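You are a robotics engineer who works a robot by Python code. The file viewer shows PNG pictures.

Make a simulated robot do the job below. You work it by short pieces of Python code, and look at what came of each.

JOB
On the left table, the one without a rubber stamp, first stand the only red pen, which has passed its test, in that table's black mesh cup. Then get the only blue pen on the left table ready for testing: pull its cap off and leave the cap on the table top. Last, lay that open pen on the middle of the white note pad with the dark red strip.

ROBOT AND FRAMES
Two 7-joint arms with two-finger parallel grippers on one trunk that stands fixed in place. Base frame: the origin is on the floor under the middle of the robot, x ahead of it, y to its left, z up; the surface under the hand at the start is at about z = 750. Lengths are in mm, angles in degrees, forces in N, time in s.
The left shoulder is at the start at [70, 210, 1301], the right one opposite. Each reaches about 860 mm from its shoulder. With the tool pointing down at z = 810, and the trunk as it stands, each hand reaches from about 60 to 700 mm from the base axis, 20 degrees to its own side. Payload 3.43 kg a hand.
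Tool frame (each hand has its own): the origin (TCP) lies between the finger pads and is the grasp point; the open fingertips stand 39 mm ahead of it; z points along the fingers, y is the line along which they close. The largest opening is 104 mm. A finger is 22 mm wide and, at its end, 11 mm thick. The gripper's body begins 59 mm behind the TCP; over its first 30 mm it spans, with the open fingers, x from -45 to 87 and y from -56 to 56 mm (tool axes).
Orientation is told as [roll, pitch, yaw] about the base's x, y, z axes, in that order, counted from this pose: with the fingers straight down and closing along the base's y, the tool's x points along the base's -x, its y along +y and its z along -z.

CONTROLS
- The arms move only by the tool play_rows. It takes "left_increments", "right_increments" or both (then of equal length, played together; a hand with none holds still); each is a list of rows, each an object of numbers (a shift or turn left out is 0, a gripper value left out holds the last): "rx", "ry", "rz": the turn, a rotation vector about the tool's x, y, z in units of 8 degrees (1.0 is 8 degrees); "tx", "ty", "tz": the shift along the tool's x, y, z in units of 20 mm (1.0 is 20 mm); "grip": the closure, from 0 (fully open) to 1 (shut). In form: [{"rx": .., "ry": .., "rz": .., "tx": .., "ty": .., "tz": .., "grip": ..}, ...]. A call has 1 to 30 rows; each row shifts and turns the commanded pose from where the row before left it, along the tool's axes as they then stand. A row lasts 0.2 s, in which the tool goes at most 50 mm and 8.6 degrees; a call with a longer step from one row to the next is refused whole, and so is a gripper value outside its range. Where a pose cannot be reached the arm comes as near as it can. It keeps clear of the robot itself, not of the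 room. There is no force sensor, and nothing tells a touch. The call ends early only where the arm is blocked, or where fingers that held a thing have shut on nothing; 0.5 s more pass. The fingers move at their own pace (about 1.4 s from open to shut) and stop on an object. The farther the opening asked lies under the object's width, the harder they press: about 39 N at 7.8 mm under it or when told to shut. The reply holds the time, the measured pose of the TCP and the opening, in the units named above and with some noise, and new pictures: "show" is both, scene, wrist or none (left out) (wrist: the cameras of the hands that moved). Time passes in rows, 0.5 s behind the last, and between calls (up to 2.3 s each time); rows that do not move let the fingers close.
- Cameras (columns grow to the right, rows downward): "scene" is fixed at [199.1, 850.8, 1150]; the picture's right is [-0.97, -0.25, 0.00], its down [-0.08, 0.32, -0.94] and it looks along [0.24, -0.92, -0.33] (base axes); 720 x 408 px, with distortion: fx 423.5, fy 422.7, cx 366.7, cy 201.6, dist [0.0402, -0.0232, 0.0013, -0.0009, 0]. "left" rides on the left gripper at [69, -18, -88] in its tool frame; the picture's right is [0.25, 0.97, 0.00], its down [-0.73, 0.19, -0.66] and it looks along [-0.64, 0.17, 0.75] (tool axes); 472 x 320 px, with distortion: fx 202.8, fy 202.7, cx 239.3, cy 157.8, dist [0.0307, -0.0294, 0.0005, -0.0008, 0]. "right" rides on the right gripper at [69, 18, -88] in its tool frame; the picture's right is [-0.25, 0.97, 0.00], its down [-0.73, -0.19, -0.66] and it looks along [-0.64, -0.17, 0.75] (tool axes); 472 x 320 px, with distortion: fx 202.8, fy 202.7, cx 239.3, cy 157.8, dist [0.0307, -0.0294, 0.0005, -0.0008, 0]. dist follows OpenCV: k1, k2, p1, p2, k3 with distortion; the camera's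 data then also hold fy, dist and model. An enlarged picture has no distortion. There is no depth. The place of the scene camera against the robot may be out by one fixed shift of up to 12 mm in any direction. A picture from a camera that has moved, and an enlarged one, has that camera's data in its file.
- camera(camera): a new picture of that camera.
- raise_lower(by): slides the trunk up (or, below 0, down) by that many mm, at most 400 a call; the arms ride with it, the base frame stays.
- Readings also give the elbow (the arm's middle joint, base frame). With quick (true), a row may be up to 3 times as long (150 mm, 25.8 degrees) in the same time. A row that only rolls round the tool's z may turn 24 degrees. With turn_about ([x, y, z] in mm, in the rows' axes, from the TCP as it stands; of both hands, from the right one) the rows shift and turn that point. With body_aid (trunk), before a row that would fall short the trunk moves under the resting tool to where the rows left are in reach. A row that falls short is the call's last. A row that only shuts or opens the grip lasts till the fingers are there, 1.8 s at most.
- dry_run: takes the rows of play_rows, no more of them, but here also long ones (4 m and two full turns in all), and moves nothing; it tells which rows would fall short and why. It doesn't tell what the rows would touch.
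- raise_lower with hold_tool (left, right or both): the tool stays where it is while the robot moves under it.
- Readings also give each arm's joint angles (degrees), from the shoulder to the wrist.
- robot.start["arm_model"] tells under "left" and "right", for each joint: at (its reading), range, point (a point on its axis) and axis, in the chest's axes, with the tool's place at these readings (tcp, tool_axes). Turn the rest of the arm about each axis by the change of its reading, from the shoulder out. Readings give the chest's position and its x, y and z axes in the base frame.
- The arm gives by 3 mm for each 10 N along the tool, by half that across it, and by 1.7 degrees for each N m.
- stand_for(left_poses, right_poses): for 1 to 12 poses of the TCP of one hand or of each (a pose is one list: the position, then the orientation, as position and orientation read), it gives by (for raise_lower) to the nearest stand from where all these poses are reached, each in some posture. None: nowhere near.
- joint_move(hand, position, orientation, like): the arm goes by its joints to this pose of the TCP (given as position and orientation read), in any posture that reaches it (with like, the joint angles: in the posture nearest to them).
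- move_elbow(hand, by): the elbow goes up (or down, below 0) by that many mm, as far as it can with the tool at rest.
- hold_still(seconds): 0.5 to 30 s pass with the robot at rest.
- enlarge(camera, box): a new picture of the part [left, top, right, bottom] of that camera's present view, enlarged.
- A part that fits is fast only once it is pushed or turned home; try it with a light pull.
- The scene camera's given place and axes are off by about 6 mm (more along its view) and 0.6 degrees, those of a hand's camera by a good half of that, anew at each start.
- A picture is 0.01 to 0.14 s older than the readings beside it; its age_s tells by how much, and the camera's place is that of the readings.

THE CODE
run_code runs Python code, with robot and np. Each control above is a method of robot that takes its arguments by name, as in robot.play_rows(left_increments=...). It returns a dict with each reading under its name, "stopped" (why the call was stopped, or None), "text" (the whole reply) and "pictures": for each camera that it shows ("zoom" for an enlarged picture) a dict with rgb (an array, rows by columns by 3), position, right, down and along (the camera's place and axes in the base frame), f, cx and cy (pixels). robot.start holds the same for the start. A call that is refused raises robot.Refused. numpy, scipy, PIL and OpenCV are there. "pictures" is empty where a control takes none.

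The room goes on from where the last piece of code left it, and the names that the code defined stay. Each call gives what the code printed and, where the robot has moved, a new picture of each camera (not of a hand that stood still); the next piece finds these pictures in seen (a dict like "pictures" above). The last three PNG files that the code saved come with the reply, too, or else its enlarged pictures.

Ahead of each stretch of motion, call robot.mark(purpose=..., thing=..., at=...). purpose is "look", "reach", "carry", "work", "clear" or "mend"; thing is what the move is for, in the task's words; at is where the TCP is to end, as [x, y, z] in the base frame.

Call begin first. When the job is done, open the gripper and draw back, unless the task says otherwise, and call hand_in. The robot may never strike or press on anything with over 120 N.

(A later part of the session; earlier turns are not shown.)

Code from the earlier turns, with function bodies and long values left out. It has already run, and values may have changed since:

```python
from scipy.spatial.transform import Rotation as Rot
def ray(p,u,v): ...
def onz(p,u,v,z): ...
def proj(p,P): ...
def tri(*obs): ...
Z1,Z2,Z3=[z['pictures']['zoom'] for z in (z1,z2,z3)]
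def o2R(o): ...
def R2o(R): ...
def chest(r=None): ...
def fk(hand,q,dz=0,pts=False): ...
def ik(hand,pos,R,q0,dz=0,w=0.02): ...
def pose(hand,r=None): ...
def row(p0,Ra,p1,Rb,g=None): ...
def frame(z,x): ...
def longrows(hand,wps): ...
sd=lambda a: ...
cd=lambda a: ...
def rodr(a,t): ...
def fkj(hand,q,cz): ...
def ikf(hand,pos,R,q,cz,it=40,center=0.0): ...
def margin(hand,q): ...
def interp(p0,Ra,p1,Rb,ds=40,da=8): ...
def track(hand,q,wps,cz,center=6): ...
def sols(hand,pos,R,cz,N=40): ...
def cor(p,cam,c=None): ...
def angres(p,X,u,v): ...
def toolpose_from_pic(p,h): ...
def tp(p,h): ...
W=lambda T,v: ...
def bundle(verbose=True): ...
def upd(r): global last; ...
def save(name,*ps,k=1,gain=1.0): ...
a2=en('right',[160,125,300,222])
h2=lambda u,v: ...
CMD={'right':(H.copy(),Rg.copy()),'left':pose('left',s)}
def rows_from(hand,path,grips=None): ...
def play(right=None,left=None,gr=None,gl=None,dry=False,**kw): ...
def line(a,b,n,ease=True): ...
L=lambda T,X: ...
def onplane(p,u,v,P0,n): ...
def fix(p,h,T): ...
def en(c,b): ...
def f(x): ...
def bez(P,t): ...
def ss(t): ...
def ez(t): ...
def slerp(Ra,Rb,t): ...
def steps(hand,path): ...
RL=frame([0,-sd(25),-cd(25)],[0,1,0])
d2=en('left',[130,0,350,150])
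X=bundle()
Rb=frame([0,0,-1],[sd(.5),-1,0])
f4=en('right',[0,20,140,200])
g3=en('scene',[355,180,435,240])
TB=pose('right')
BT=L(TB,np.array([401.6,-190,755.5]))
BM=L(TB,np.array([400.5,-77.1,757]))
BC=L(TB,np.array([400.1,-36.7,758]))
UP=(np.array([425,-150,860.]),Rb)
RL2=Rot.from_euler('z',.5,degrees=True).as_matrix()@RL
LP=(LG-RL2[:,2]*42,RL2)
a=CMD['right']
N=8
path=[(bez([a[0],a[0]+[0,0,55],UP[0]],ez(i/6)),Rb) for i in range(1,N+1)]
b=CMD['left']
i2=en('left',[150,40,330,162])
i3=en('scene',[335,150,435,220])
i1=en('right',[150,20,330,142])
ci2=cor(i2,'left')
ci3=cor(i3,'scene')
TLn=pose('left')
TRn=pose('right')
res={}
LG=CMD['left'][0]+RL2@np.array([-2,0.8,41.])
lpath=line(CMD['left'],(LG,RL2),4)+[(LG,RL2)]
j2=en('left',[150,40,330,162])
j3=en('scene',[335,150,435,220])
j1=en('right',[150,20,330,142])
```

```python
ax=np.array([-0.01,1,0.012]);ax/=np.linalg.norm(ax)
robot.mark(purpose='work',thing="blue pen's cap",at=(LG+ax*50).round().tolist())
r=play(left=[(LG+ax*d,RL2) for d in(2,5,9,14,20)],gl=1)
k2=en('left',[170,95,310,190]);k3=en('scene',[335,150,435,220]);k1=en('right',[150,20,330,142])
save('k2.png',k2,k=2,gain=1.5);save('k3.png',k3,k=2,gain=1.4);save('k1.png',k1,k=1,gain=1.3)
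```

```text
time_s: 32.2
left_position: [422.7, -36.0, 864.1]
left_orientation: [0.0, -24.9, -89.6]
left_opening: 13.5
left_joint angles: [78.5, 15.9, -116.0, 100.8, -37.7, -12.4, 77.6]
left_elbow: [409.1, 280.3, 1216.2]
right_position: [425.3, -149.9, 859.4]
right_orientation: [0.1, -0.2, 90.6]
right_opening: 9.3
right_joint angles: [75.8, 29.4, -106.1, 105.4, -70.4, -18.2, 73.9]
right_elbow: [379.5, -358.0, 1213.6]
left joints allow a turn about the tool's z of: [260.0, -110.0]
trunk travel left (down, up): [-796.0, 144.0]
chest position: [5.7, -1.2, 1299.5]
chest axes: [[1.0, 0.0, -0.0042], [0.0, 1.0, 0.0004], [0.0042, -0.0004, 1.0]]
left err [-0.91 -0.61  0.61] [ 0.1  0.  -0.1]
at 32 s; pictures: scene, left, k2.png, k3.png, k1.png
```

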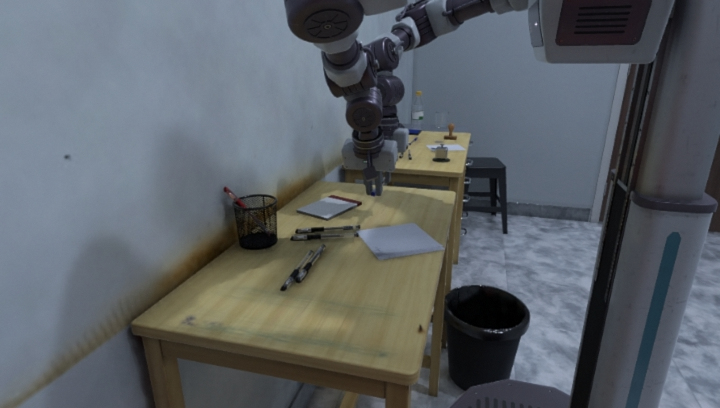

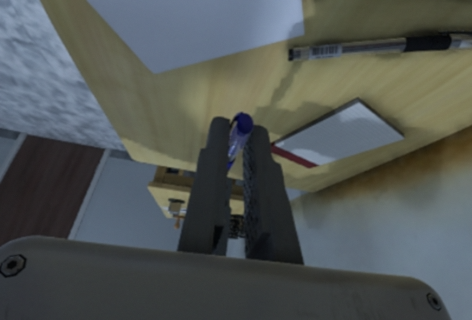

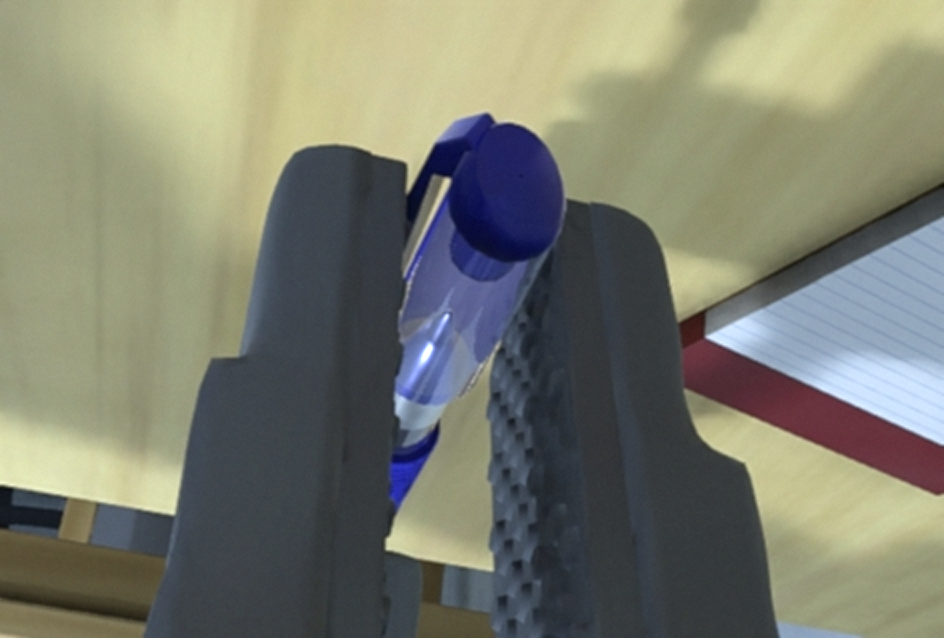

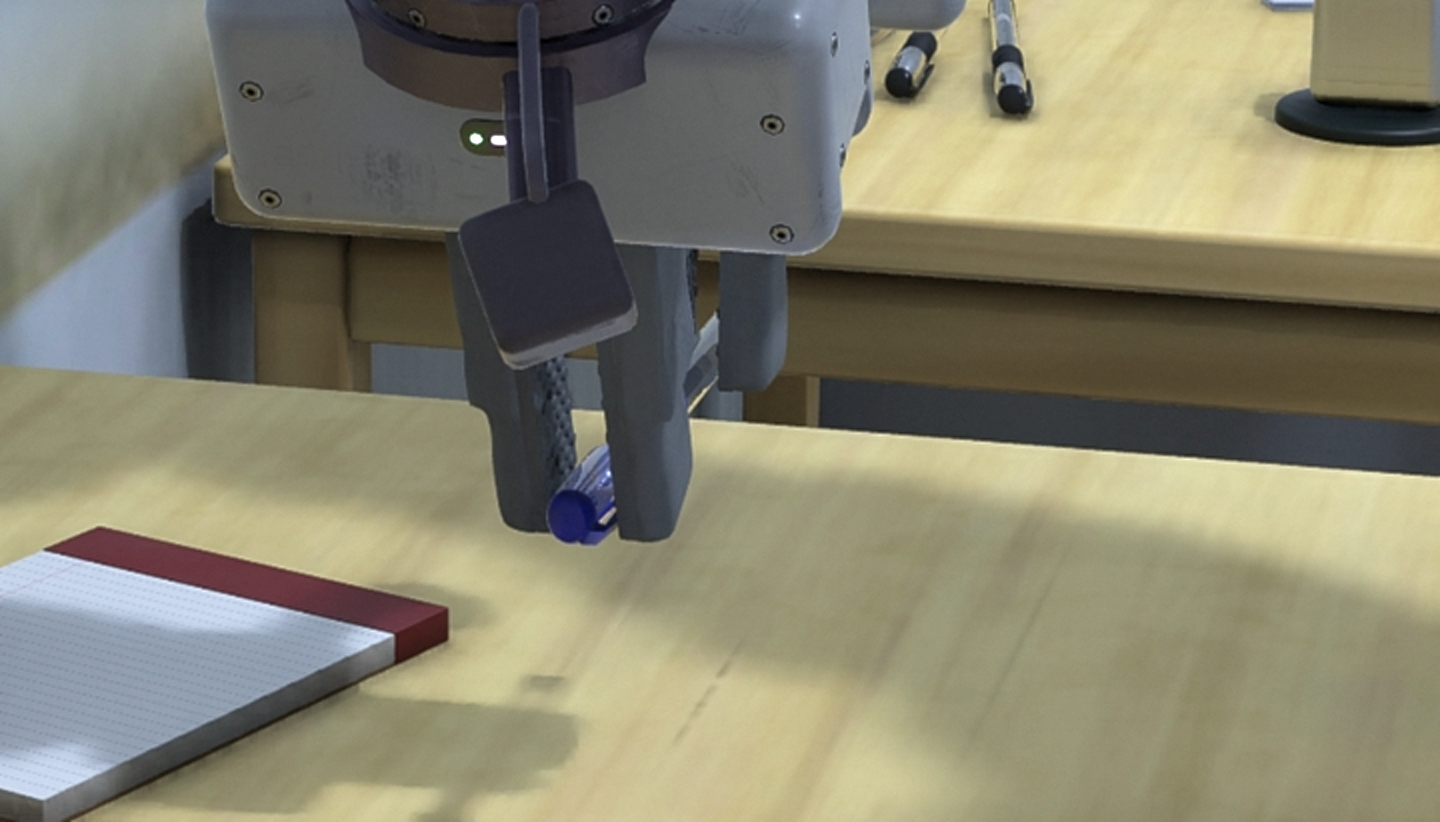

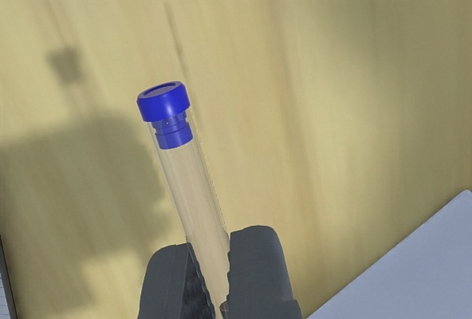

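```python
c=cor(Z3,'scene');print('paper corner',onz(c,605,227,750),'pens',onz(c,236,318,755),onz(c,168,358,755))
r=play(left=[(LG+ax*d,RL2) for d in(28,39,52)],gl=1)
CP=np.array([425,185,775.6]);a=CMD['left'];N=10
robot.mark(purpose='carry',thing="blue pen's cap",at=CP.tolist())
lpath=[(bez([a[0],a[0]+[0,90,0],CP+[0,-5,65],CP],1-(1-ez(i/N))**1.25),RL2) for i in range(1,N+1)]
print([p.round() for p,R in lpath],steps('left',lpath))
r=play(left=lpath,gl=1)
m2=en('left',[170,85,310,180]);m3=en('scene',[300,240,400,310]);m4=en('scene',[355,165,410,205])
save('m2.png',m2,k=2,gain=1.5);save('m3.png',m3,k=2,gain=1.4);save('m4.png',m4,k=2,gain=1.3)
```

```text
paper corner [377.58  96.36 750.  ] pens [498.26 221.4  755.  ] [510.96 256.35 755.  ]
time_s: 33.3
left_position: [422.4, -3.0, 864.2]
left_orientation: [0.0, -25.0, -89.6]
left_opening: 13.5
left_joint angles: [79.6, 20.7, -117.9, 103.8, -36.0, -11.9, 75.2]
left_elbow: [402.7, 312.1, 1224.6]
right_position: [425.2, -149.5, 859.5]
right_orientation: [0.1, -0.2, 90.6]
right_opening: 9.3
right_joint angles: [75.8, 29.4, -106.1, 105.4, -70.4, -18.2, 73.9]
right_elbow: [379.5, -358.0, 1213.6]
left joints allow a turn about the tool's z of: [260.0, -110.0]
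trunk travel left (down, up): [-796.0, 144.0]
chest position: [5.7, -0.7, 1299.4]
chest axes: [[1.0, 0.0, -0.0042], [0.0, 1.0, 0.0], [0.0042, 0.0, 1.0]]
left err [-0.89  0.39  0.32] [ 0.  -0.  -0.1]
[array([423.,  16., 864.]), array([423.,  44., 862.]), array([424.,  76., 857.]), array([424., 110., 849.]), array([424., 139., 837.]), array([425., 161., 822.]), array([425., 175., 806.]), array([425., 182., 792.]), array([425., 184., 781.]), array([425., 185., 776.])] (np.float64(34.1402947864221), np.float64(0.0))
time_s: 35.6
left_position: [424.0, 184.5, 775.5]
left_orientation: [0.0, -25.0, -89.6]
left_opening: 13.5
left_joint angles: [69.4, 42.4, -121.5, 93.0, -26.3, -0.2, 45.4]
left_elbow: [324.5, 428.9, 1186.4]
right_position: [425.3, -148.7, 859.9]
right_orientation: [0.1, -0.1, 90.6]
right_opening: 9.3
right_joint angles: [75.8, 29.4, -106.1, 105.3, -70.4, -18.2, 73.9]
right_elbow: [379.5, -358.0, 1213.6]
left joints allow a turn about the tool's z of: [220.0, -140.0]
trunk travel left (down, up): [-796.0, 144.0]
chest position: [4.8, 1.2, 1300.3]
chest axes: [[1.0, 0.0, -0.004], [0.0, 1.0, -0.0005], [0.004, 0.0005, 1.0]]
left err [-1.  -0.5 -0.1] [ 0.  -0.  -0.1]
at 36 s; pictures: scene, left, m2.png, m3.png, m4.png
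```

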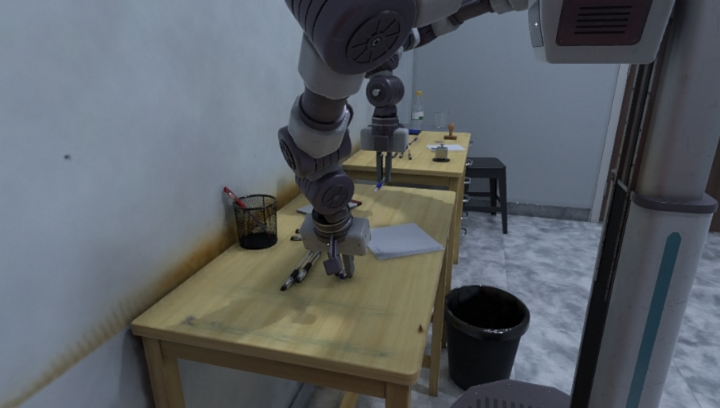

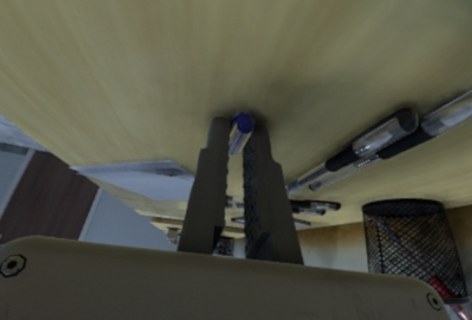

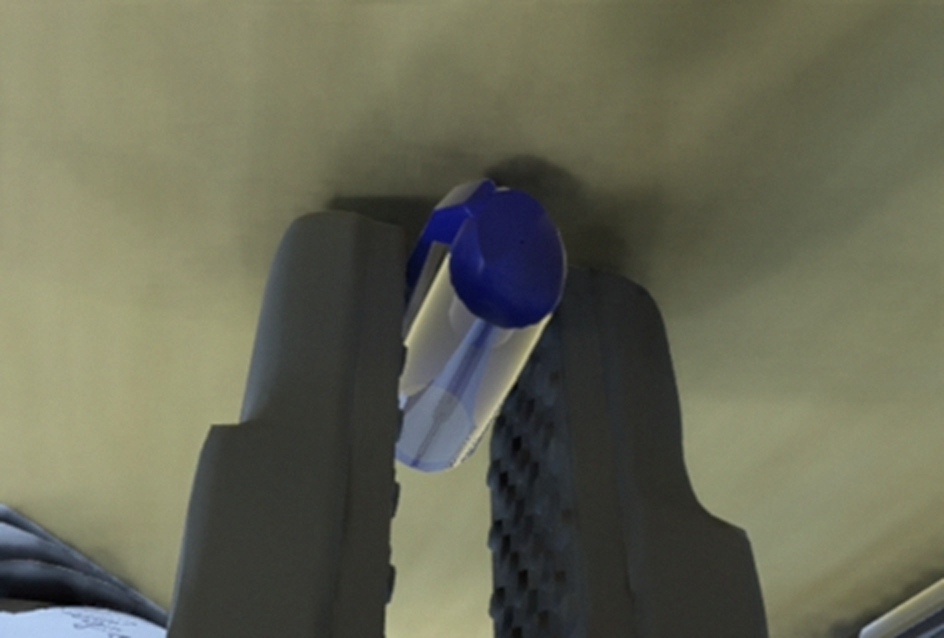

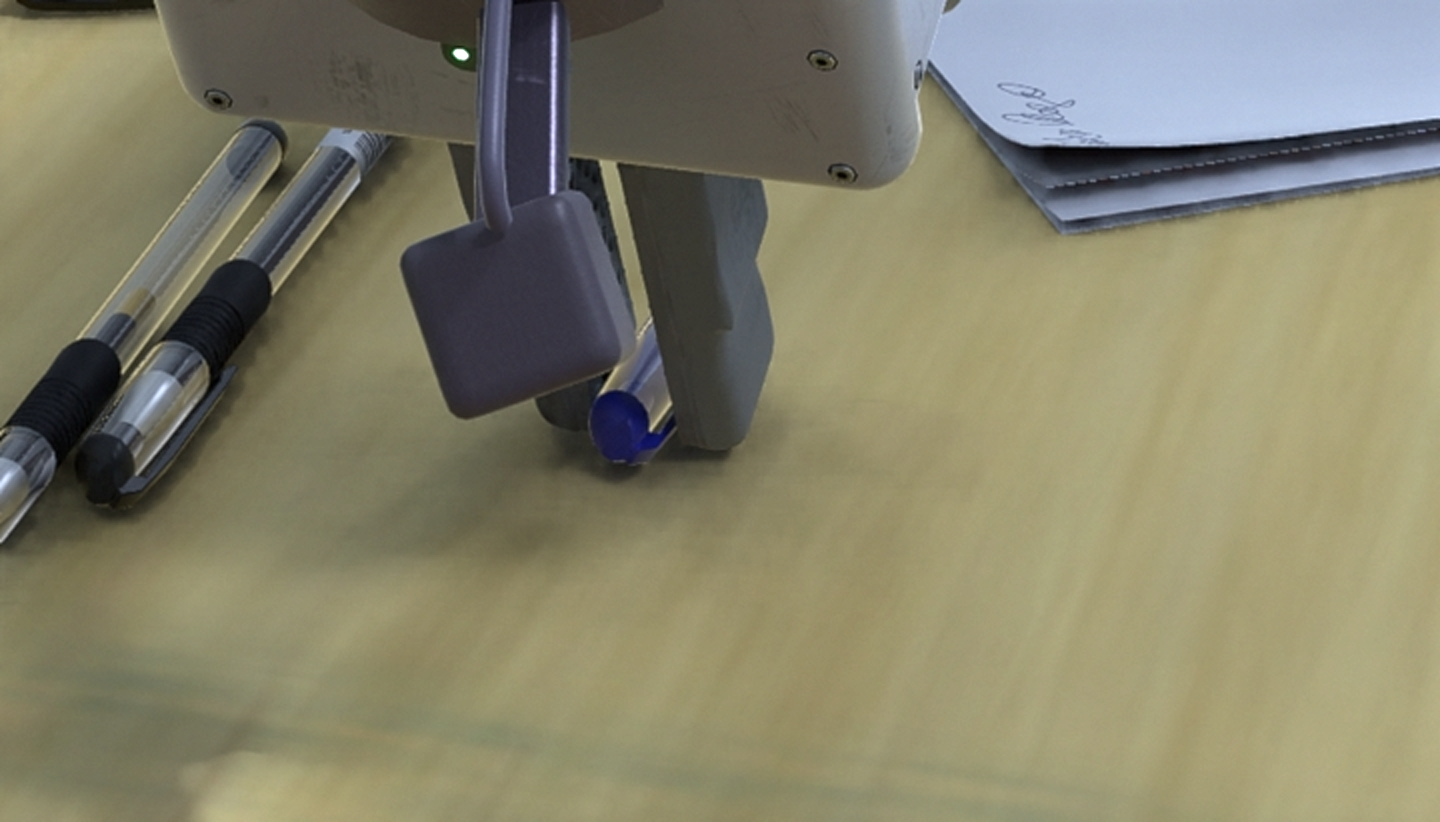

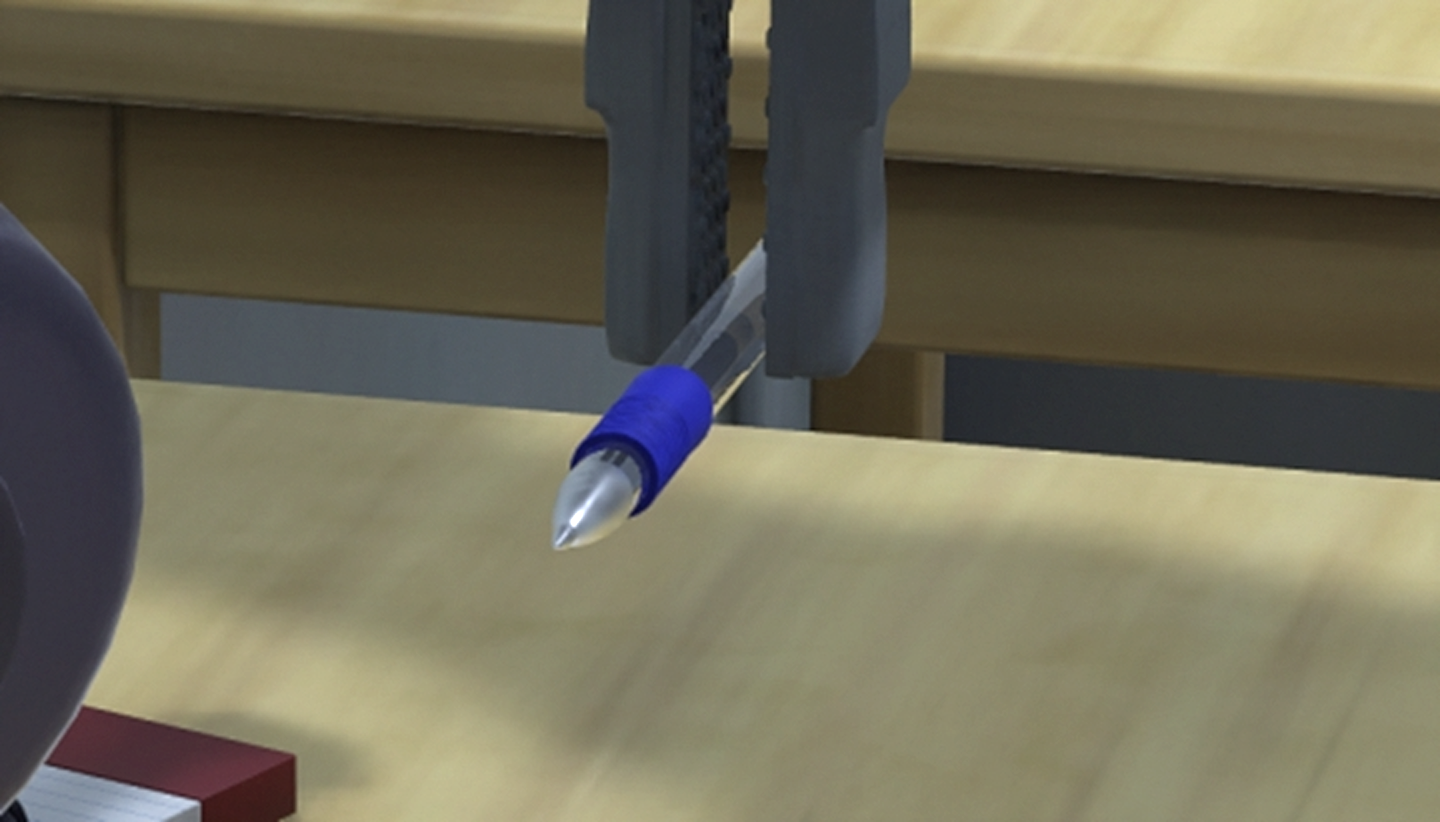

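```python
a=CMD['left'];LE=(np.array([425,205,1000.]),RL2)
robot.mark(purpose='clear',thing="blue pen's cap",at=LE[0].tolist())
a2_=(a[0]+[0,0,2],RL2)
lpath=[(a[0]+[0,0,1],RL2),a2_,a2_]+line(a2_,LE,8)
r=play(left=lpath,gl=[.8,.78,.78,.78,.7,.4,0,0,0,0,0])
m3=en('scene',[270,215,400,300]);save('m3.png',m3,k=2,gain=1.4)
TRn=pose('right')
tip=onplane(cor(m4,'scene'),*h2(556,548),W(TRn,[0,0,16]),TRn[1][:,2]);print('tip',L(TRn,tip))
n1=en('right',[0,10,190,170]);save('n1.png',n1,k=2,gain=1.2)
```

```text
time_s: 39.4
left_position: [423.4, 206.3, 1000.3]
left_orientation: [0.1, -25.2, -89.7]
left_opening: 103.9
left_joint angles: [99.9, 56.7, -116.4, 120.4, -49.3, 7.2, 62.6]
left_elbow: [287.2, 490.8, 1327.2]
right_position: [425.3, -148.6, 859.9]
right_orientation: [0.1, -0.1, 90.6]
right_opening: 9.3
right_joint angles: [75.7, 29.4, -106.1, 105.2, -70.4, -18.2, 73.8]
right_elbow: [380.0, -357.6, 1212.3]
left joints allow a turn about the tool's z of: [230.0, -110.0]
trunk travel left (down, up): [-796.0, 144.0]
chest position: [5.2, 1.0, 1301.9]
chest axes: [[1.0, 0.0, -0.0039], [0.0, 1.0, -0.0007], [0.0039, 0.0007, 1.0]]
left err [-1.6  1.3  0.3] [-0.2  -0.09 -0.16]
tip [-96.82  -0.13  16.  ]
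at 39 s; pictures: scene, left, m3.png, n1.png
```

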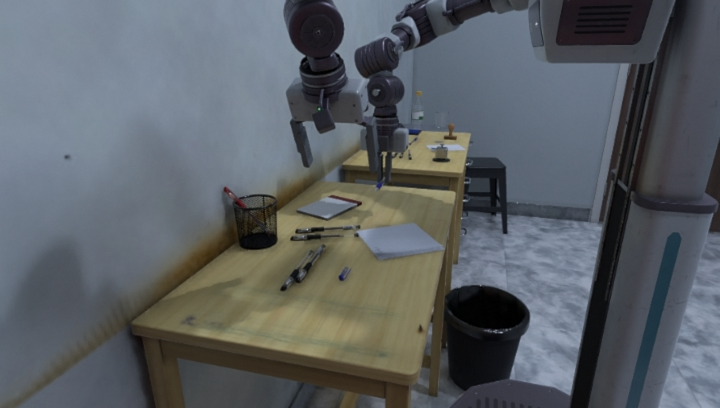

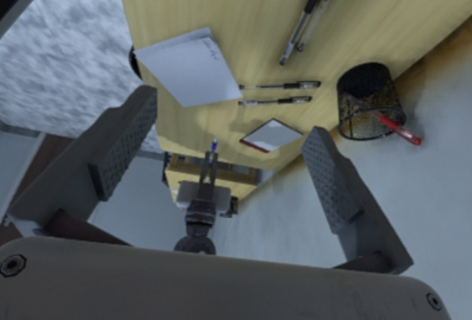

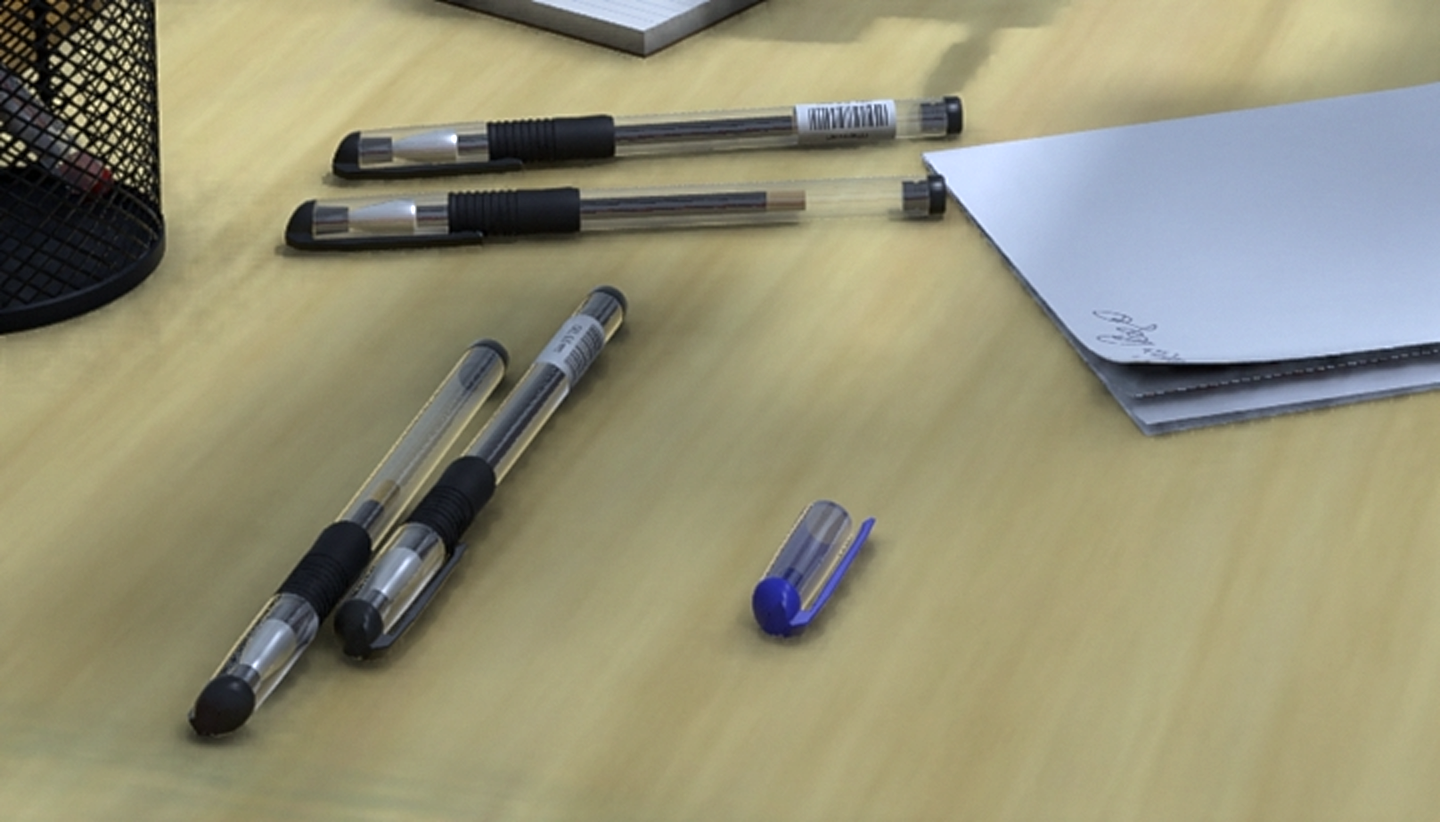

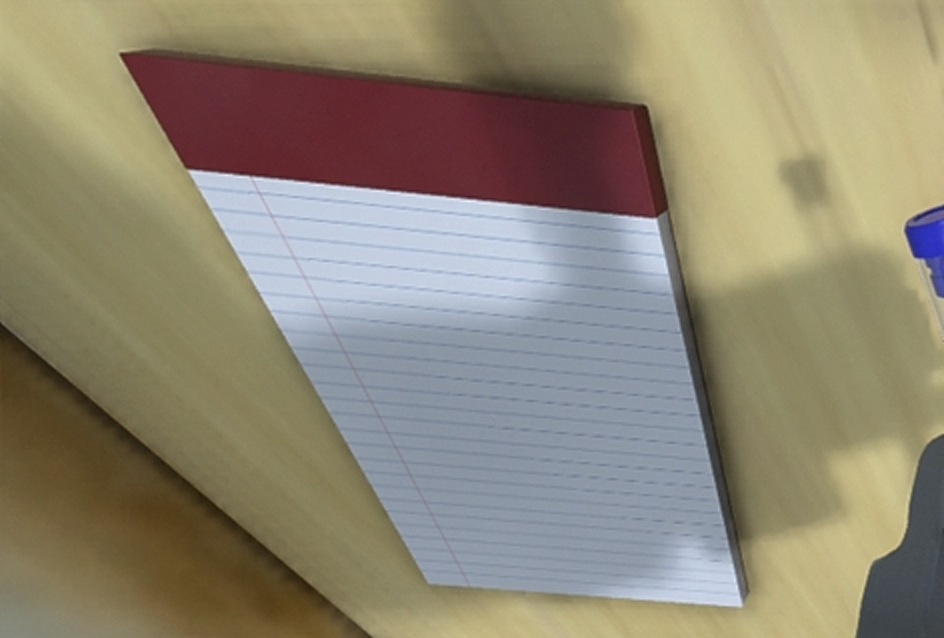

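```python
cn1=cor(n1,'right');cs_=np.array([onz(cn1,*h2(*q),758.2) for q in[(428,583),(742,606),(634,110),(120,53)]]);print(cs_)
print('B top',tri((cn1,*h2(742,606)),(cor(f4,'right'),*h2(684,589)),(cor(d2,'left'),*h2(729,377))),'C top',tri((cn1,*h2(634,110)),(cor(f4,'right'),*h2(490,113)),(cor(a2,'right'),*h2(333,104))))
cg3=cor(g3,'scene');print('thick',onplane(cg3,*h2(266,297),X['padC'],np.array([0,1,0]))-onplane(cg3,*h2(266,335),X['padC'],np.array([0,1,0])))
PC=cs_.mean(0);u=(cs_[0]+cs_[1]-cs_[2]-cs_[3]);u/=np.linalg.norm(u);print(PC,u)
Rp=frame([0,0,-1],-u);PP=np.r_[(PC-26*u)[:2],781.6]
a=CMD['right'];N=10
path=[(bez([a[0],a[0]+[70,-15,0],PP+[0,0,55],PP],1-(1-ez(i/N))**1.4),slerp(a[1],Rp,ss(i/7))) for i in range(1,N+1)]
print([p.round() for p,R in path],steps('right',path))
play(right=path,dry=True)
if np.linalg.norm(PC[:2]-[573.2,-159])<4:
    robot.mark(purpose='carry',thing='open blue pen',at=PP.round().tolist())
    r=play(right=path,gr=1)
    o1=en('right',[110,20,360,190]);o3=en('scene',[285,180,370,228])
    save('o1.png',o1,k=2,gain=1.2);save('o3.png',o3,k=2,gain=1.3)
```

```text
[[ 646.45 -107.01  758.2 ]
 [ 548.48  -72.13  758.2 ]
 [ 498.77 -210.03  758.2 ]
 [ 597.26 -244.9   758.2 ]]
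B top (array([548.93, -72.4 , 758.12]), [0.5, 0.6, 0.2]) C top (array([ 499.68, -210.49,  757.23]), [0.6, 0.6, 0.1])
thick [0.  0.  8.1]
[ 572.74 -158.51  758.2 ] [0.34 0.94 0.  ]
[array([ 441., -154.,  860.]), array([ 465., -159.,  857.]), array([ 492., -165.,  852.]), array([ 517., -171.,  843.]), array([ 538., -176.,  831.]), array([ 552., -180.,  817.]), array([ 560., -182.,  803.]), array([ 563., -183.,  792.]), array([ 564., -183.,  785.]), array([ 564., -183.,  782.])] (np.float64(27.906676660385386), np.float64(4.305361582463698))
every row is in reach
time_s: 42.1
left_position: [423.3, 206.4, 1000.3]
left_orientation: [0.1, -25.2, -89.7]
left_opening: 103.9
left_joint angles: [99.9, 56.8, -116.4, 120.5, -49.3, 7.1, 62.7]
left_elbow: [286.6, 492.8, 1325.2]
right_position: [564.5, -181.3, 781.6]
right_orientation: [-0.2, 0.2, 70.3]
right_opening: 9.3
right_joint angles: [69.2, 16.8, -106.0, 52.3, -60.5, -3.3, 57.1]
right_elbow: [389.8, -281.4, 1169.5]
right joints allow a turn about the tool's z of: [320.0, -250.0]
trunk travel left (down, up): [-796.0, 144.0]
chest position: [5.7, 1.2, 1301.9]
chest axes: [[1.0, 0.0, -0.0043], [0.0, 1.0, -0.0008], [0.0043, 0.0008, 1.0]]
right err [0.54 1.69 0.  ] [-0.26 -0.12  0.03]
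at 42 s; pictures: scene, right, o1.png, o3.png
```

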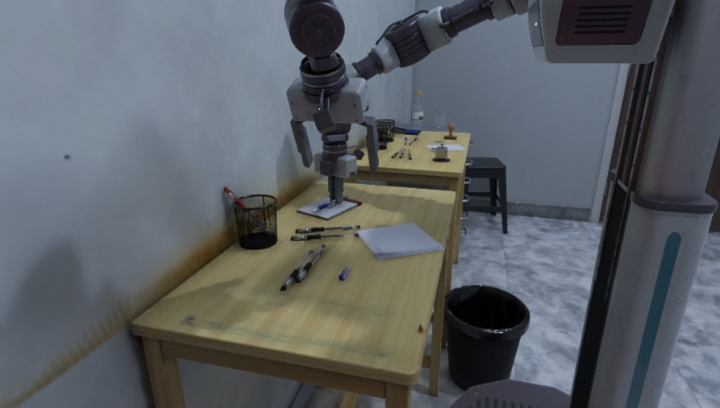

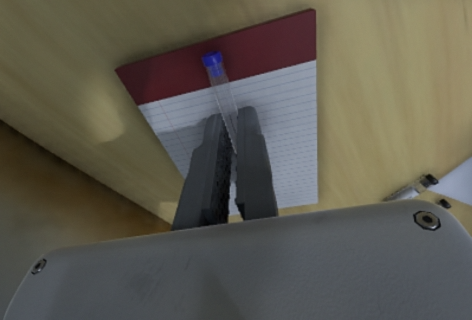

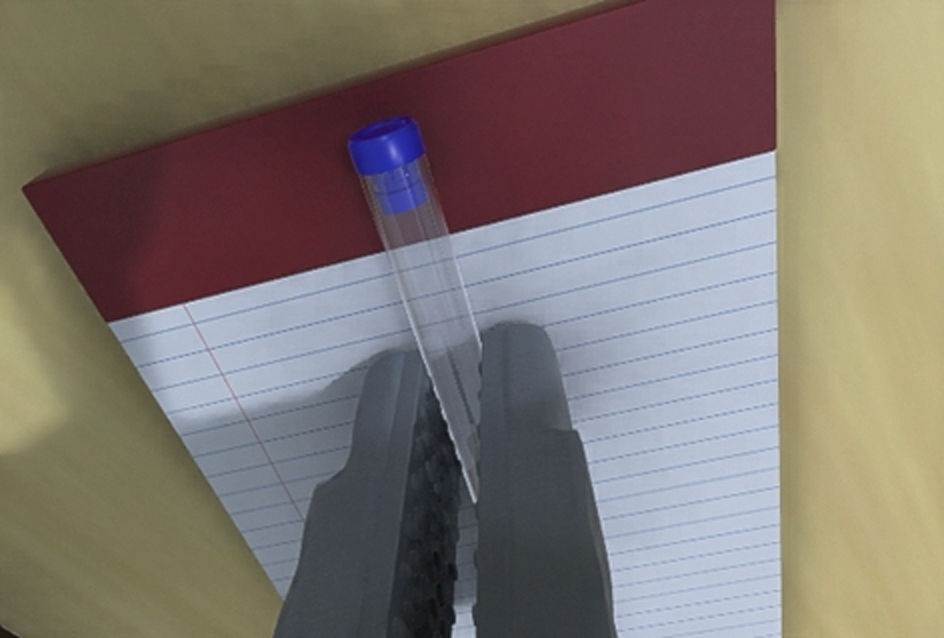

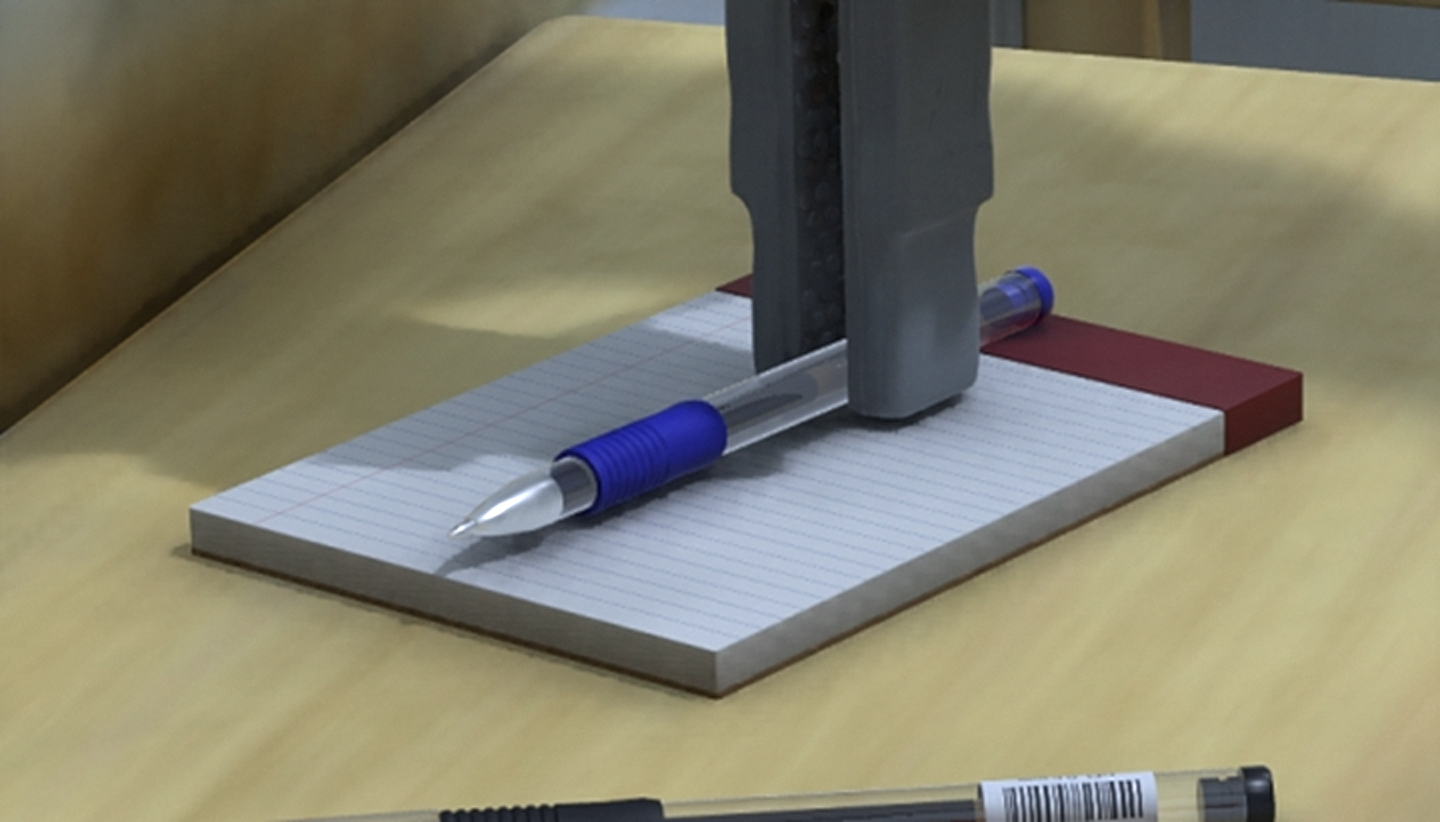

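```python
a=CMD['right'];RE=(np.array([535,-215,950.]),Rp)
robot.mark(purpose='clear',thing='open blue pen',at=RE[0].tolist())
b=(a[0]+[0,0,.6],Rp);N=8
path=[a,b,b,b,b]+[(bez([b[0],b[0]+[0,0,50],b[0]+[0,0,100],RE[0]],ez(i/N)),Rp) for i in range(1,N+1)]
r=play(right=path,gr=[.85]*5+[.85,.85,.6,.3,0,0,0,0])
o1=en('right',[130,0,340,142]);o3=en('scene',[285,180,370,228]);o4=en('scene',[210,165,470,310])
save('o1.png',o1,k=2,gain=1.2);save('o3.png',o3,k=2,gain=1.3);save('o4.png',o4,k=2,gain=1.3)
```

```text
time_s: 45.6
left_position: [423.6, 206.0, 1000.3]
left_orientation: [0.1, -25.2, -89.7]
left_opening: 103.9
left_joint angles: [100.1, 56.8, -116.3, 120.6, -49.4, 7.3, 62.8]
left_elbow: [288.6, 494.1, 1323.6]
right_position: [533.7, -215.2, 949.9]
right_orientation: [-0.1, 0.1, 70.3]
right_opening: 103.9
right_joint angles: [91.7, 32.2, -109.8, 89.4, -71.0, 1.3, 76.9]
right_elbow: [384.8, -376.6, 1298.8]
right joints allow a turn about the tool's z of: [100.0, -260.0]
trunk travel left (down, up): [-796.0, 144.0]
chest position: [6.1, 0.9, 1299.6]
chest axes: [[1.0, 0.0, -0.0044], [0.0, 1.0, -0.0005], [0.0044, 0.0005, 1.0]]
right err [-1.3 -0.2 -0.1] [-0.13 -0.06  0.03]
at 46 s; pictures: scene, right, o1.png, o3.png, o4.png
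```

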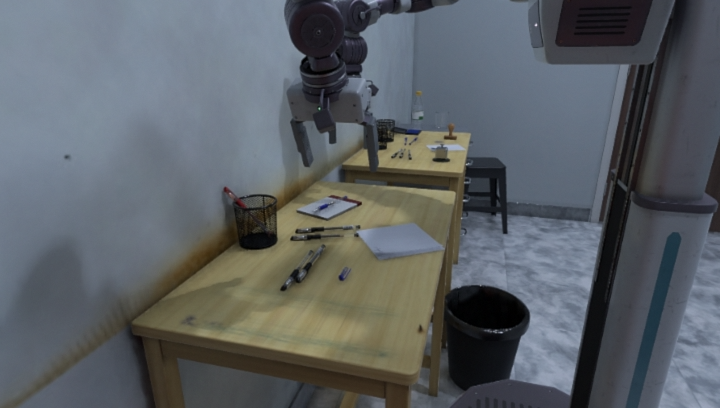

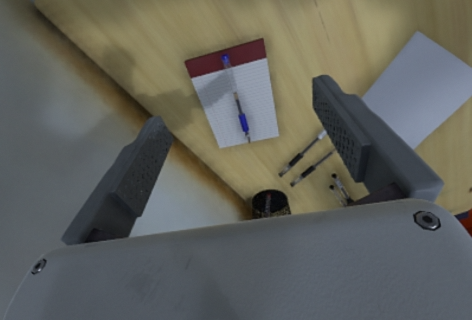

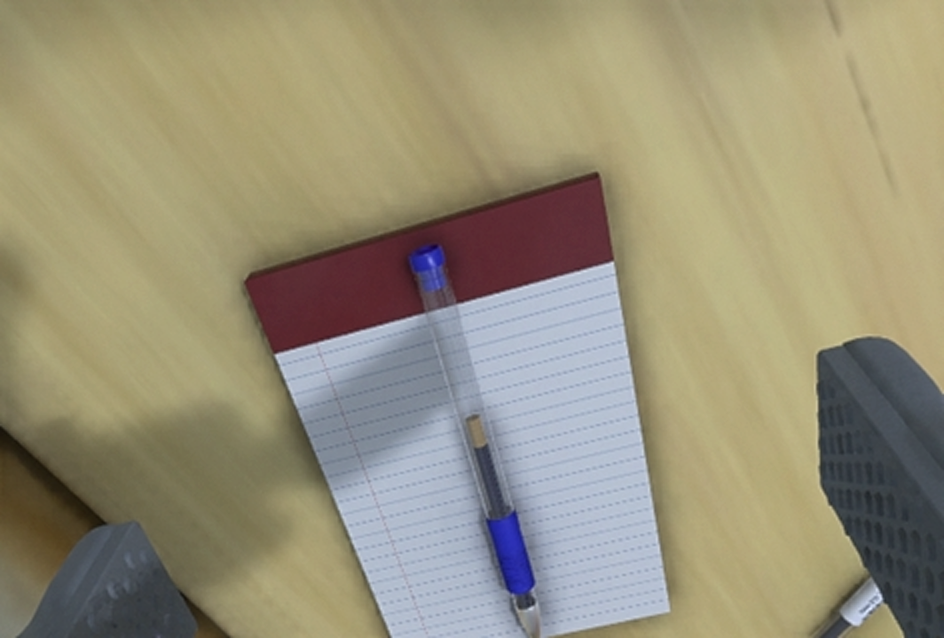

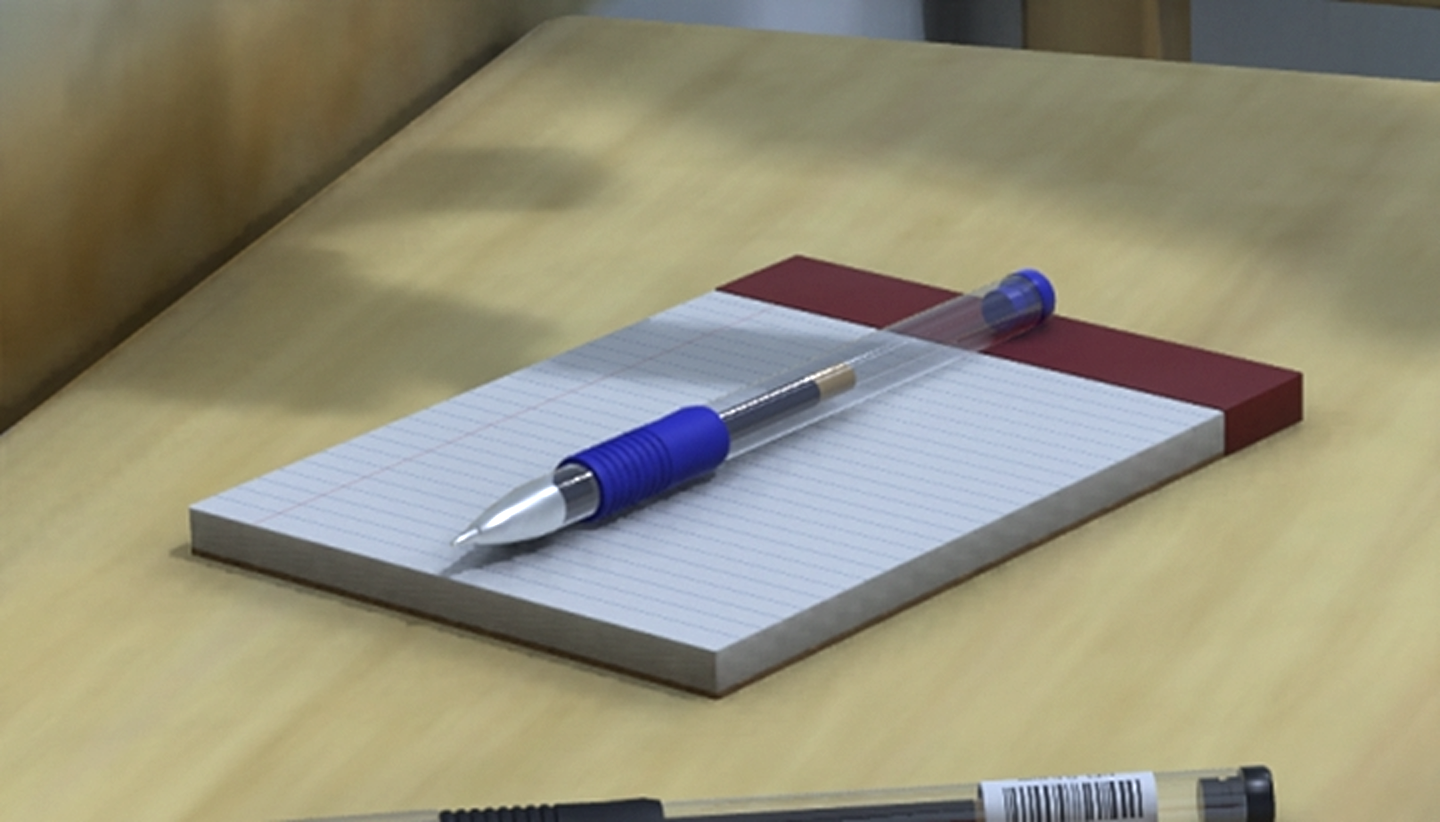

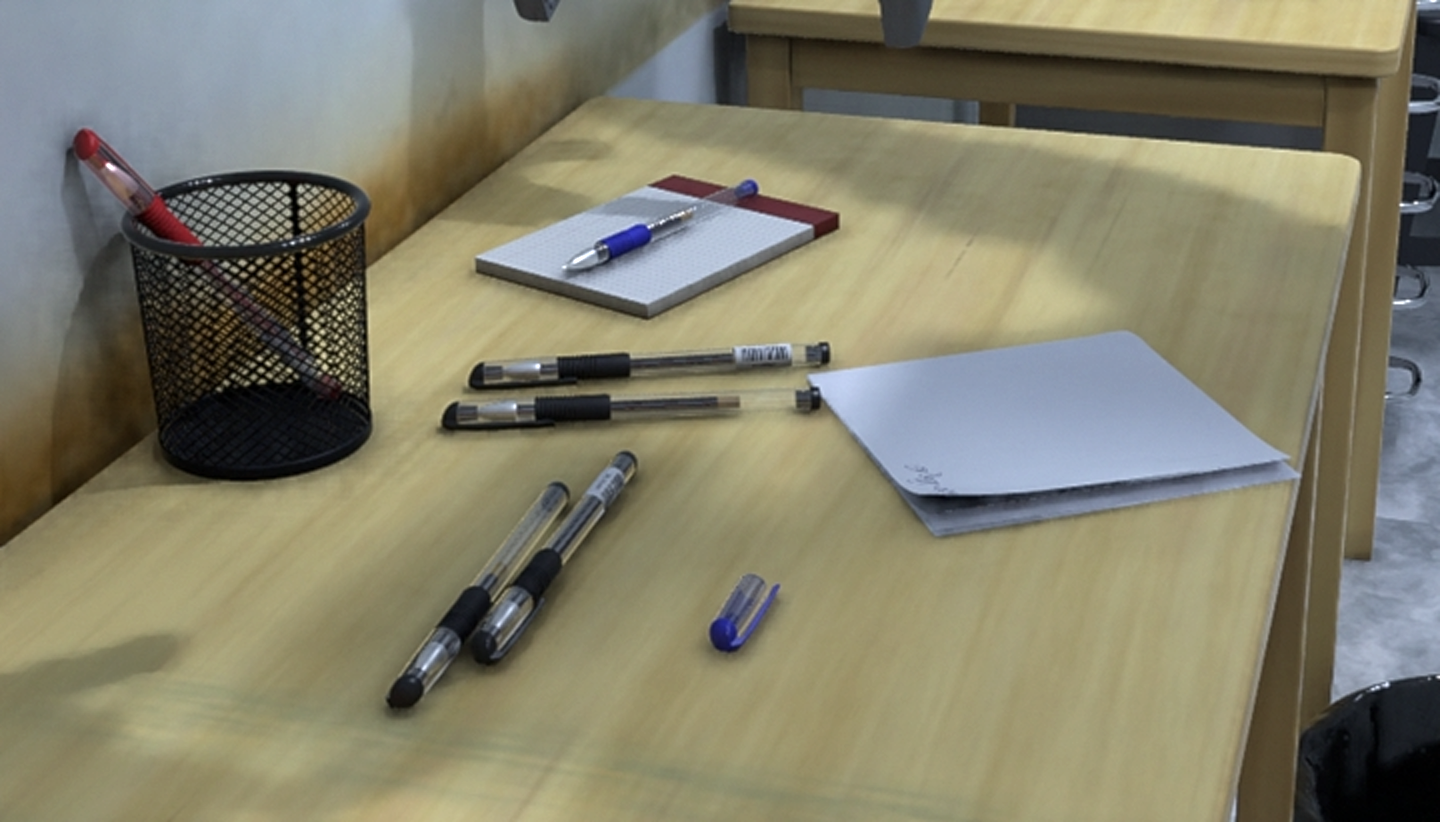

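```python
co=cor(o3,'scene')
pc=np.mean([onz(co,*h2(*q),758.2) for q in[(191,509),(717,652),(1302,374),(798,255)]],0)
e1,e2=onz(co,*h2(453,546),764),onz(co,*h2(1034,293),763.5)
print(pc,(e1+e2)/2,'offset',np.linalg.norm(((e1+e2)/2-pc)[:2]),'len',np.linalg.norm(e1-e2))
```

```text
[ 572.96 -158.16  758.2 ] [ 572.12 -154.87  763.75] offset 3.399015297668808 len 144.65693336163682
at 46 s; pictures: none, as the robot has not moved
```

Request:
hand_in()

```text
Handed in.
```

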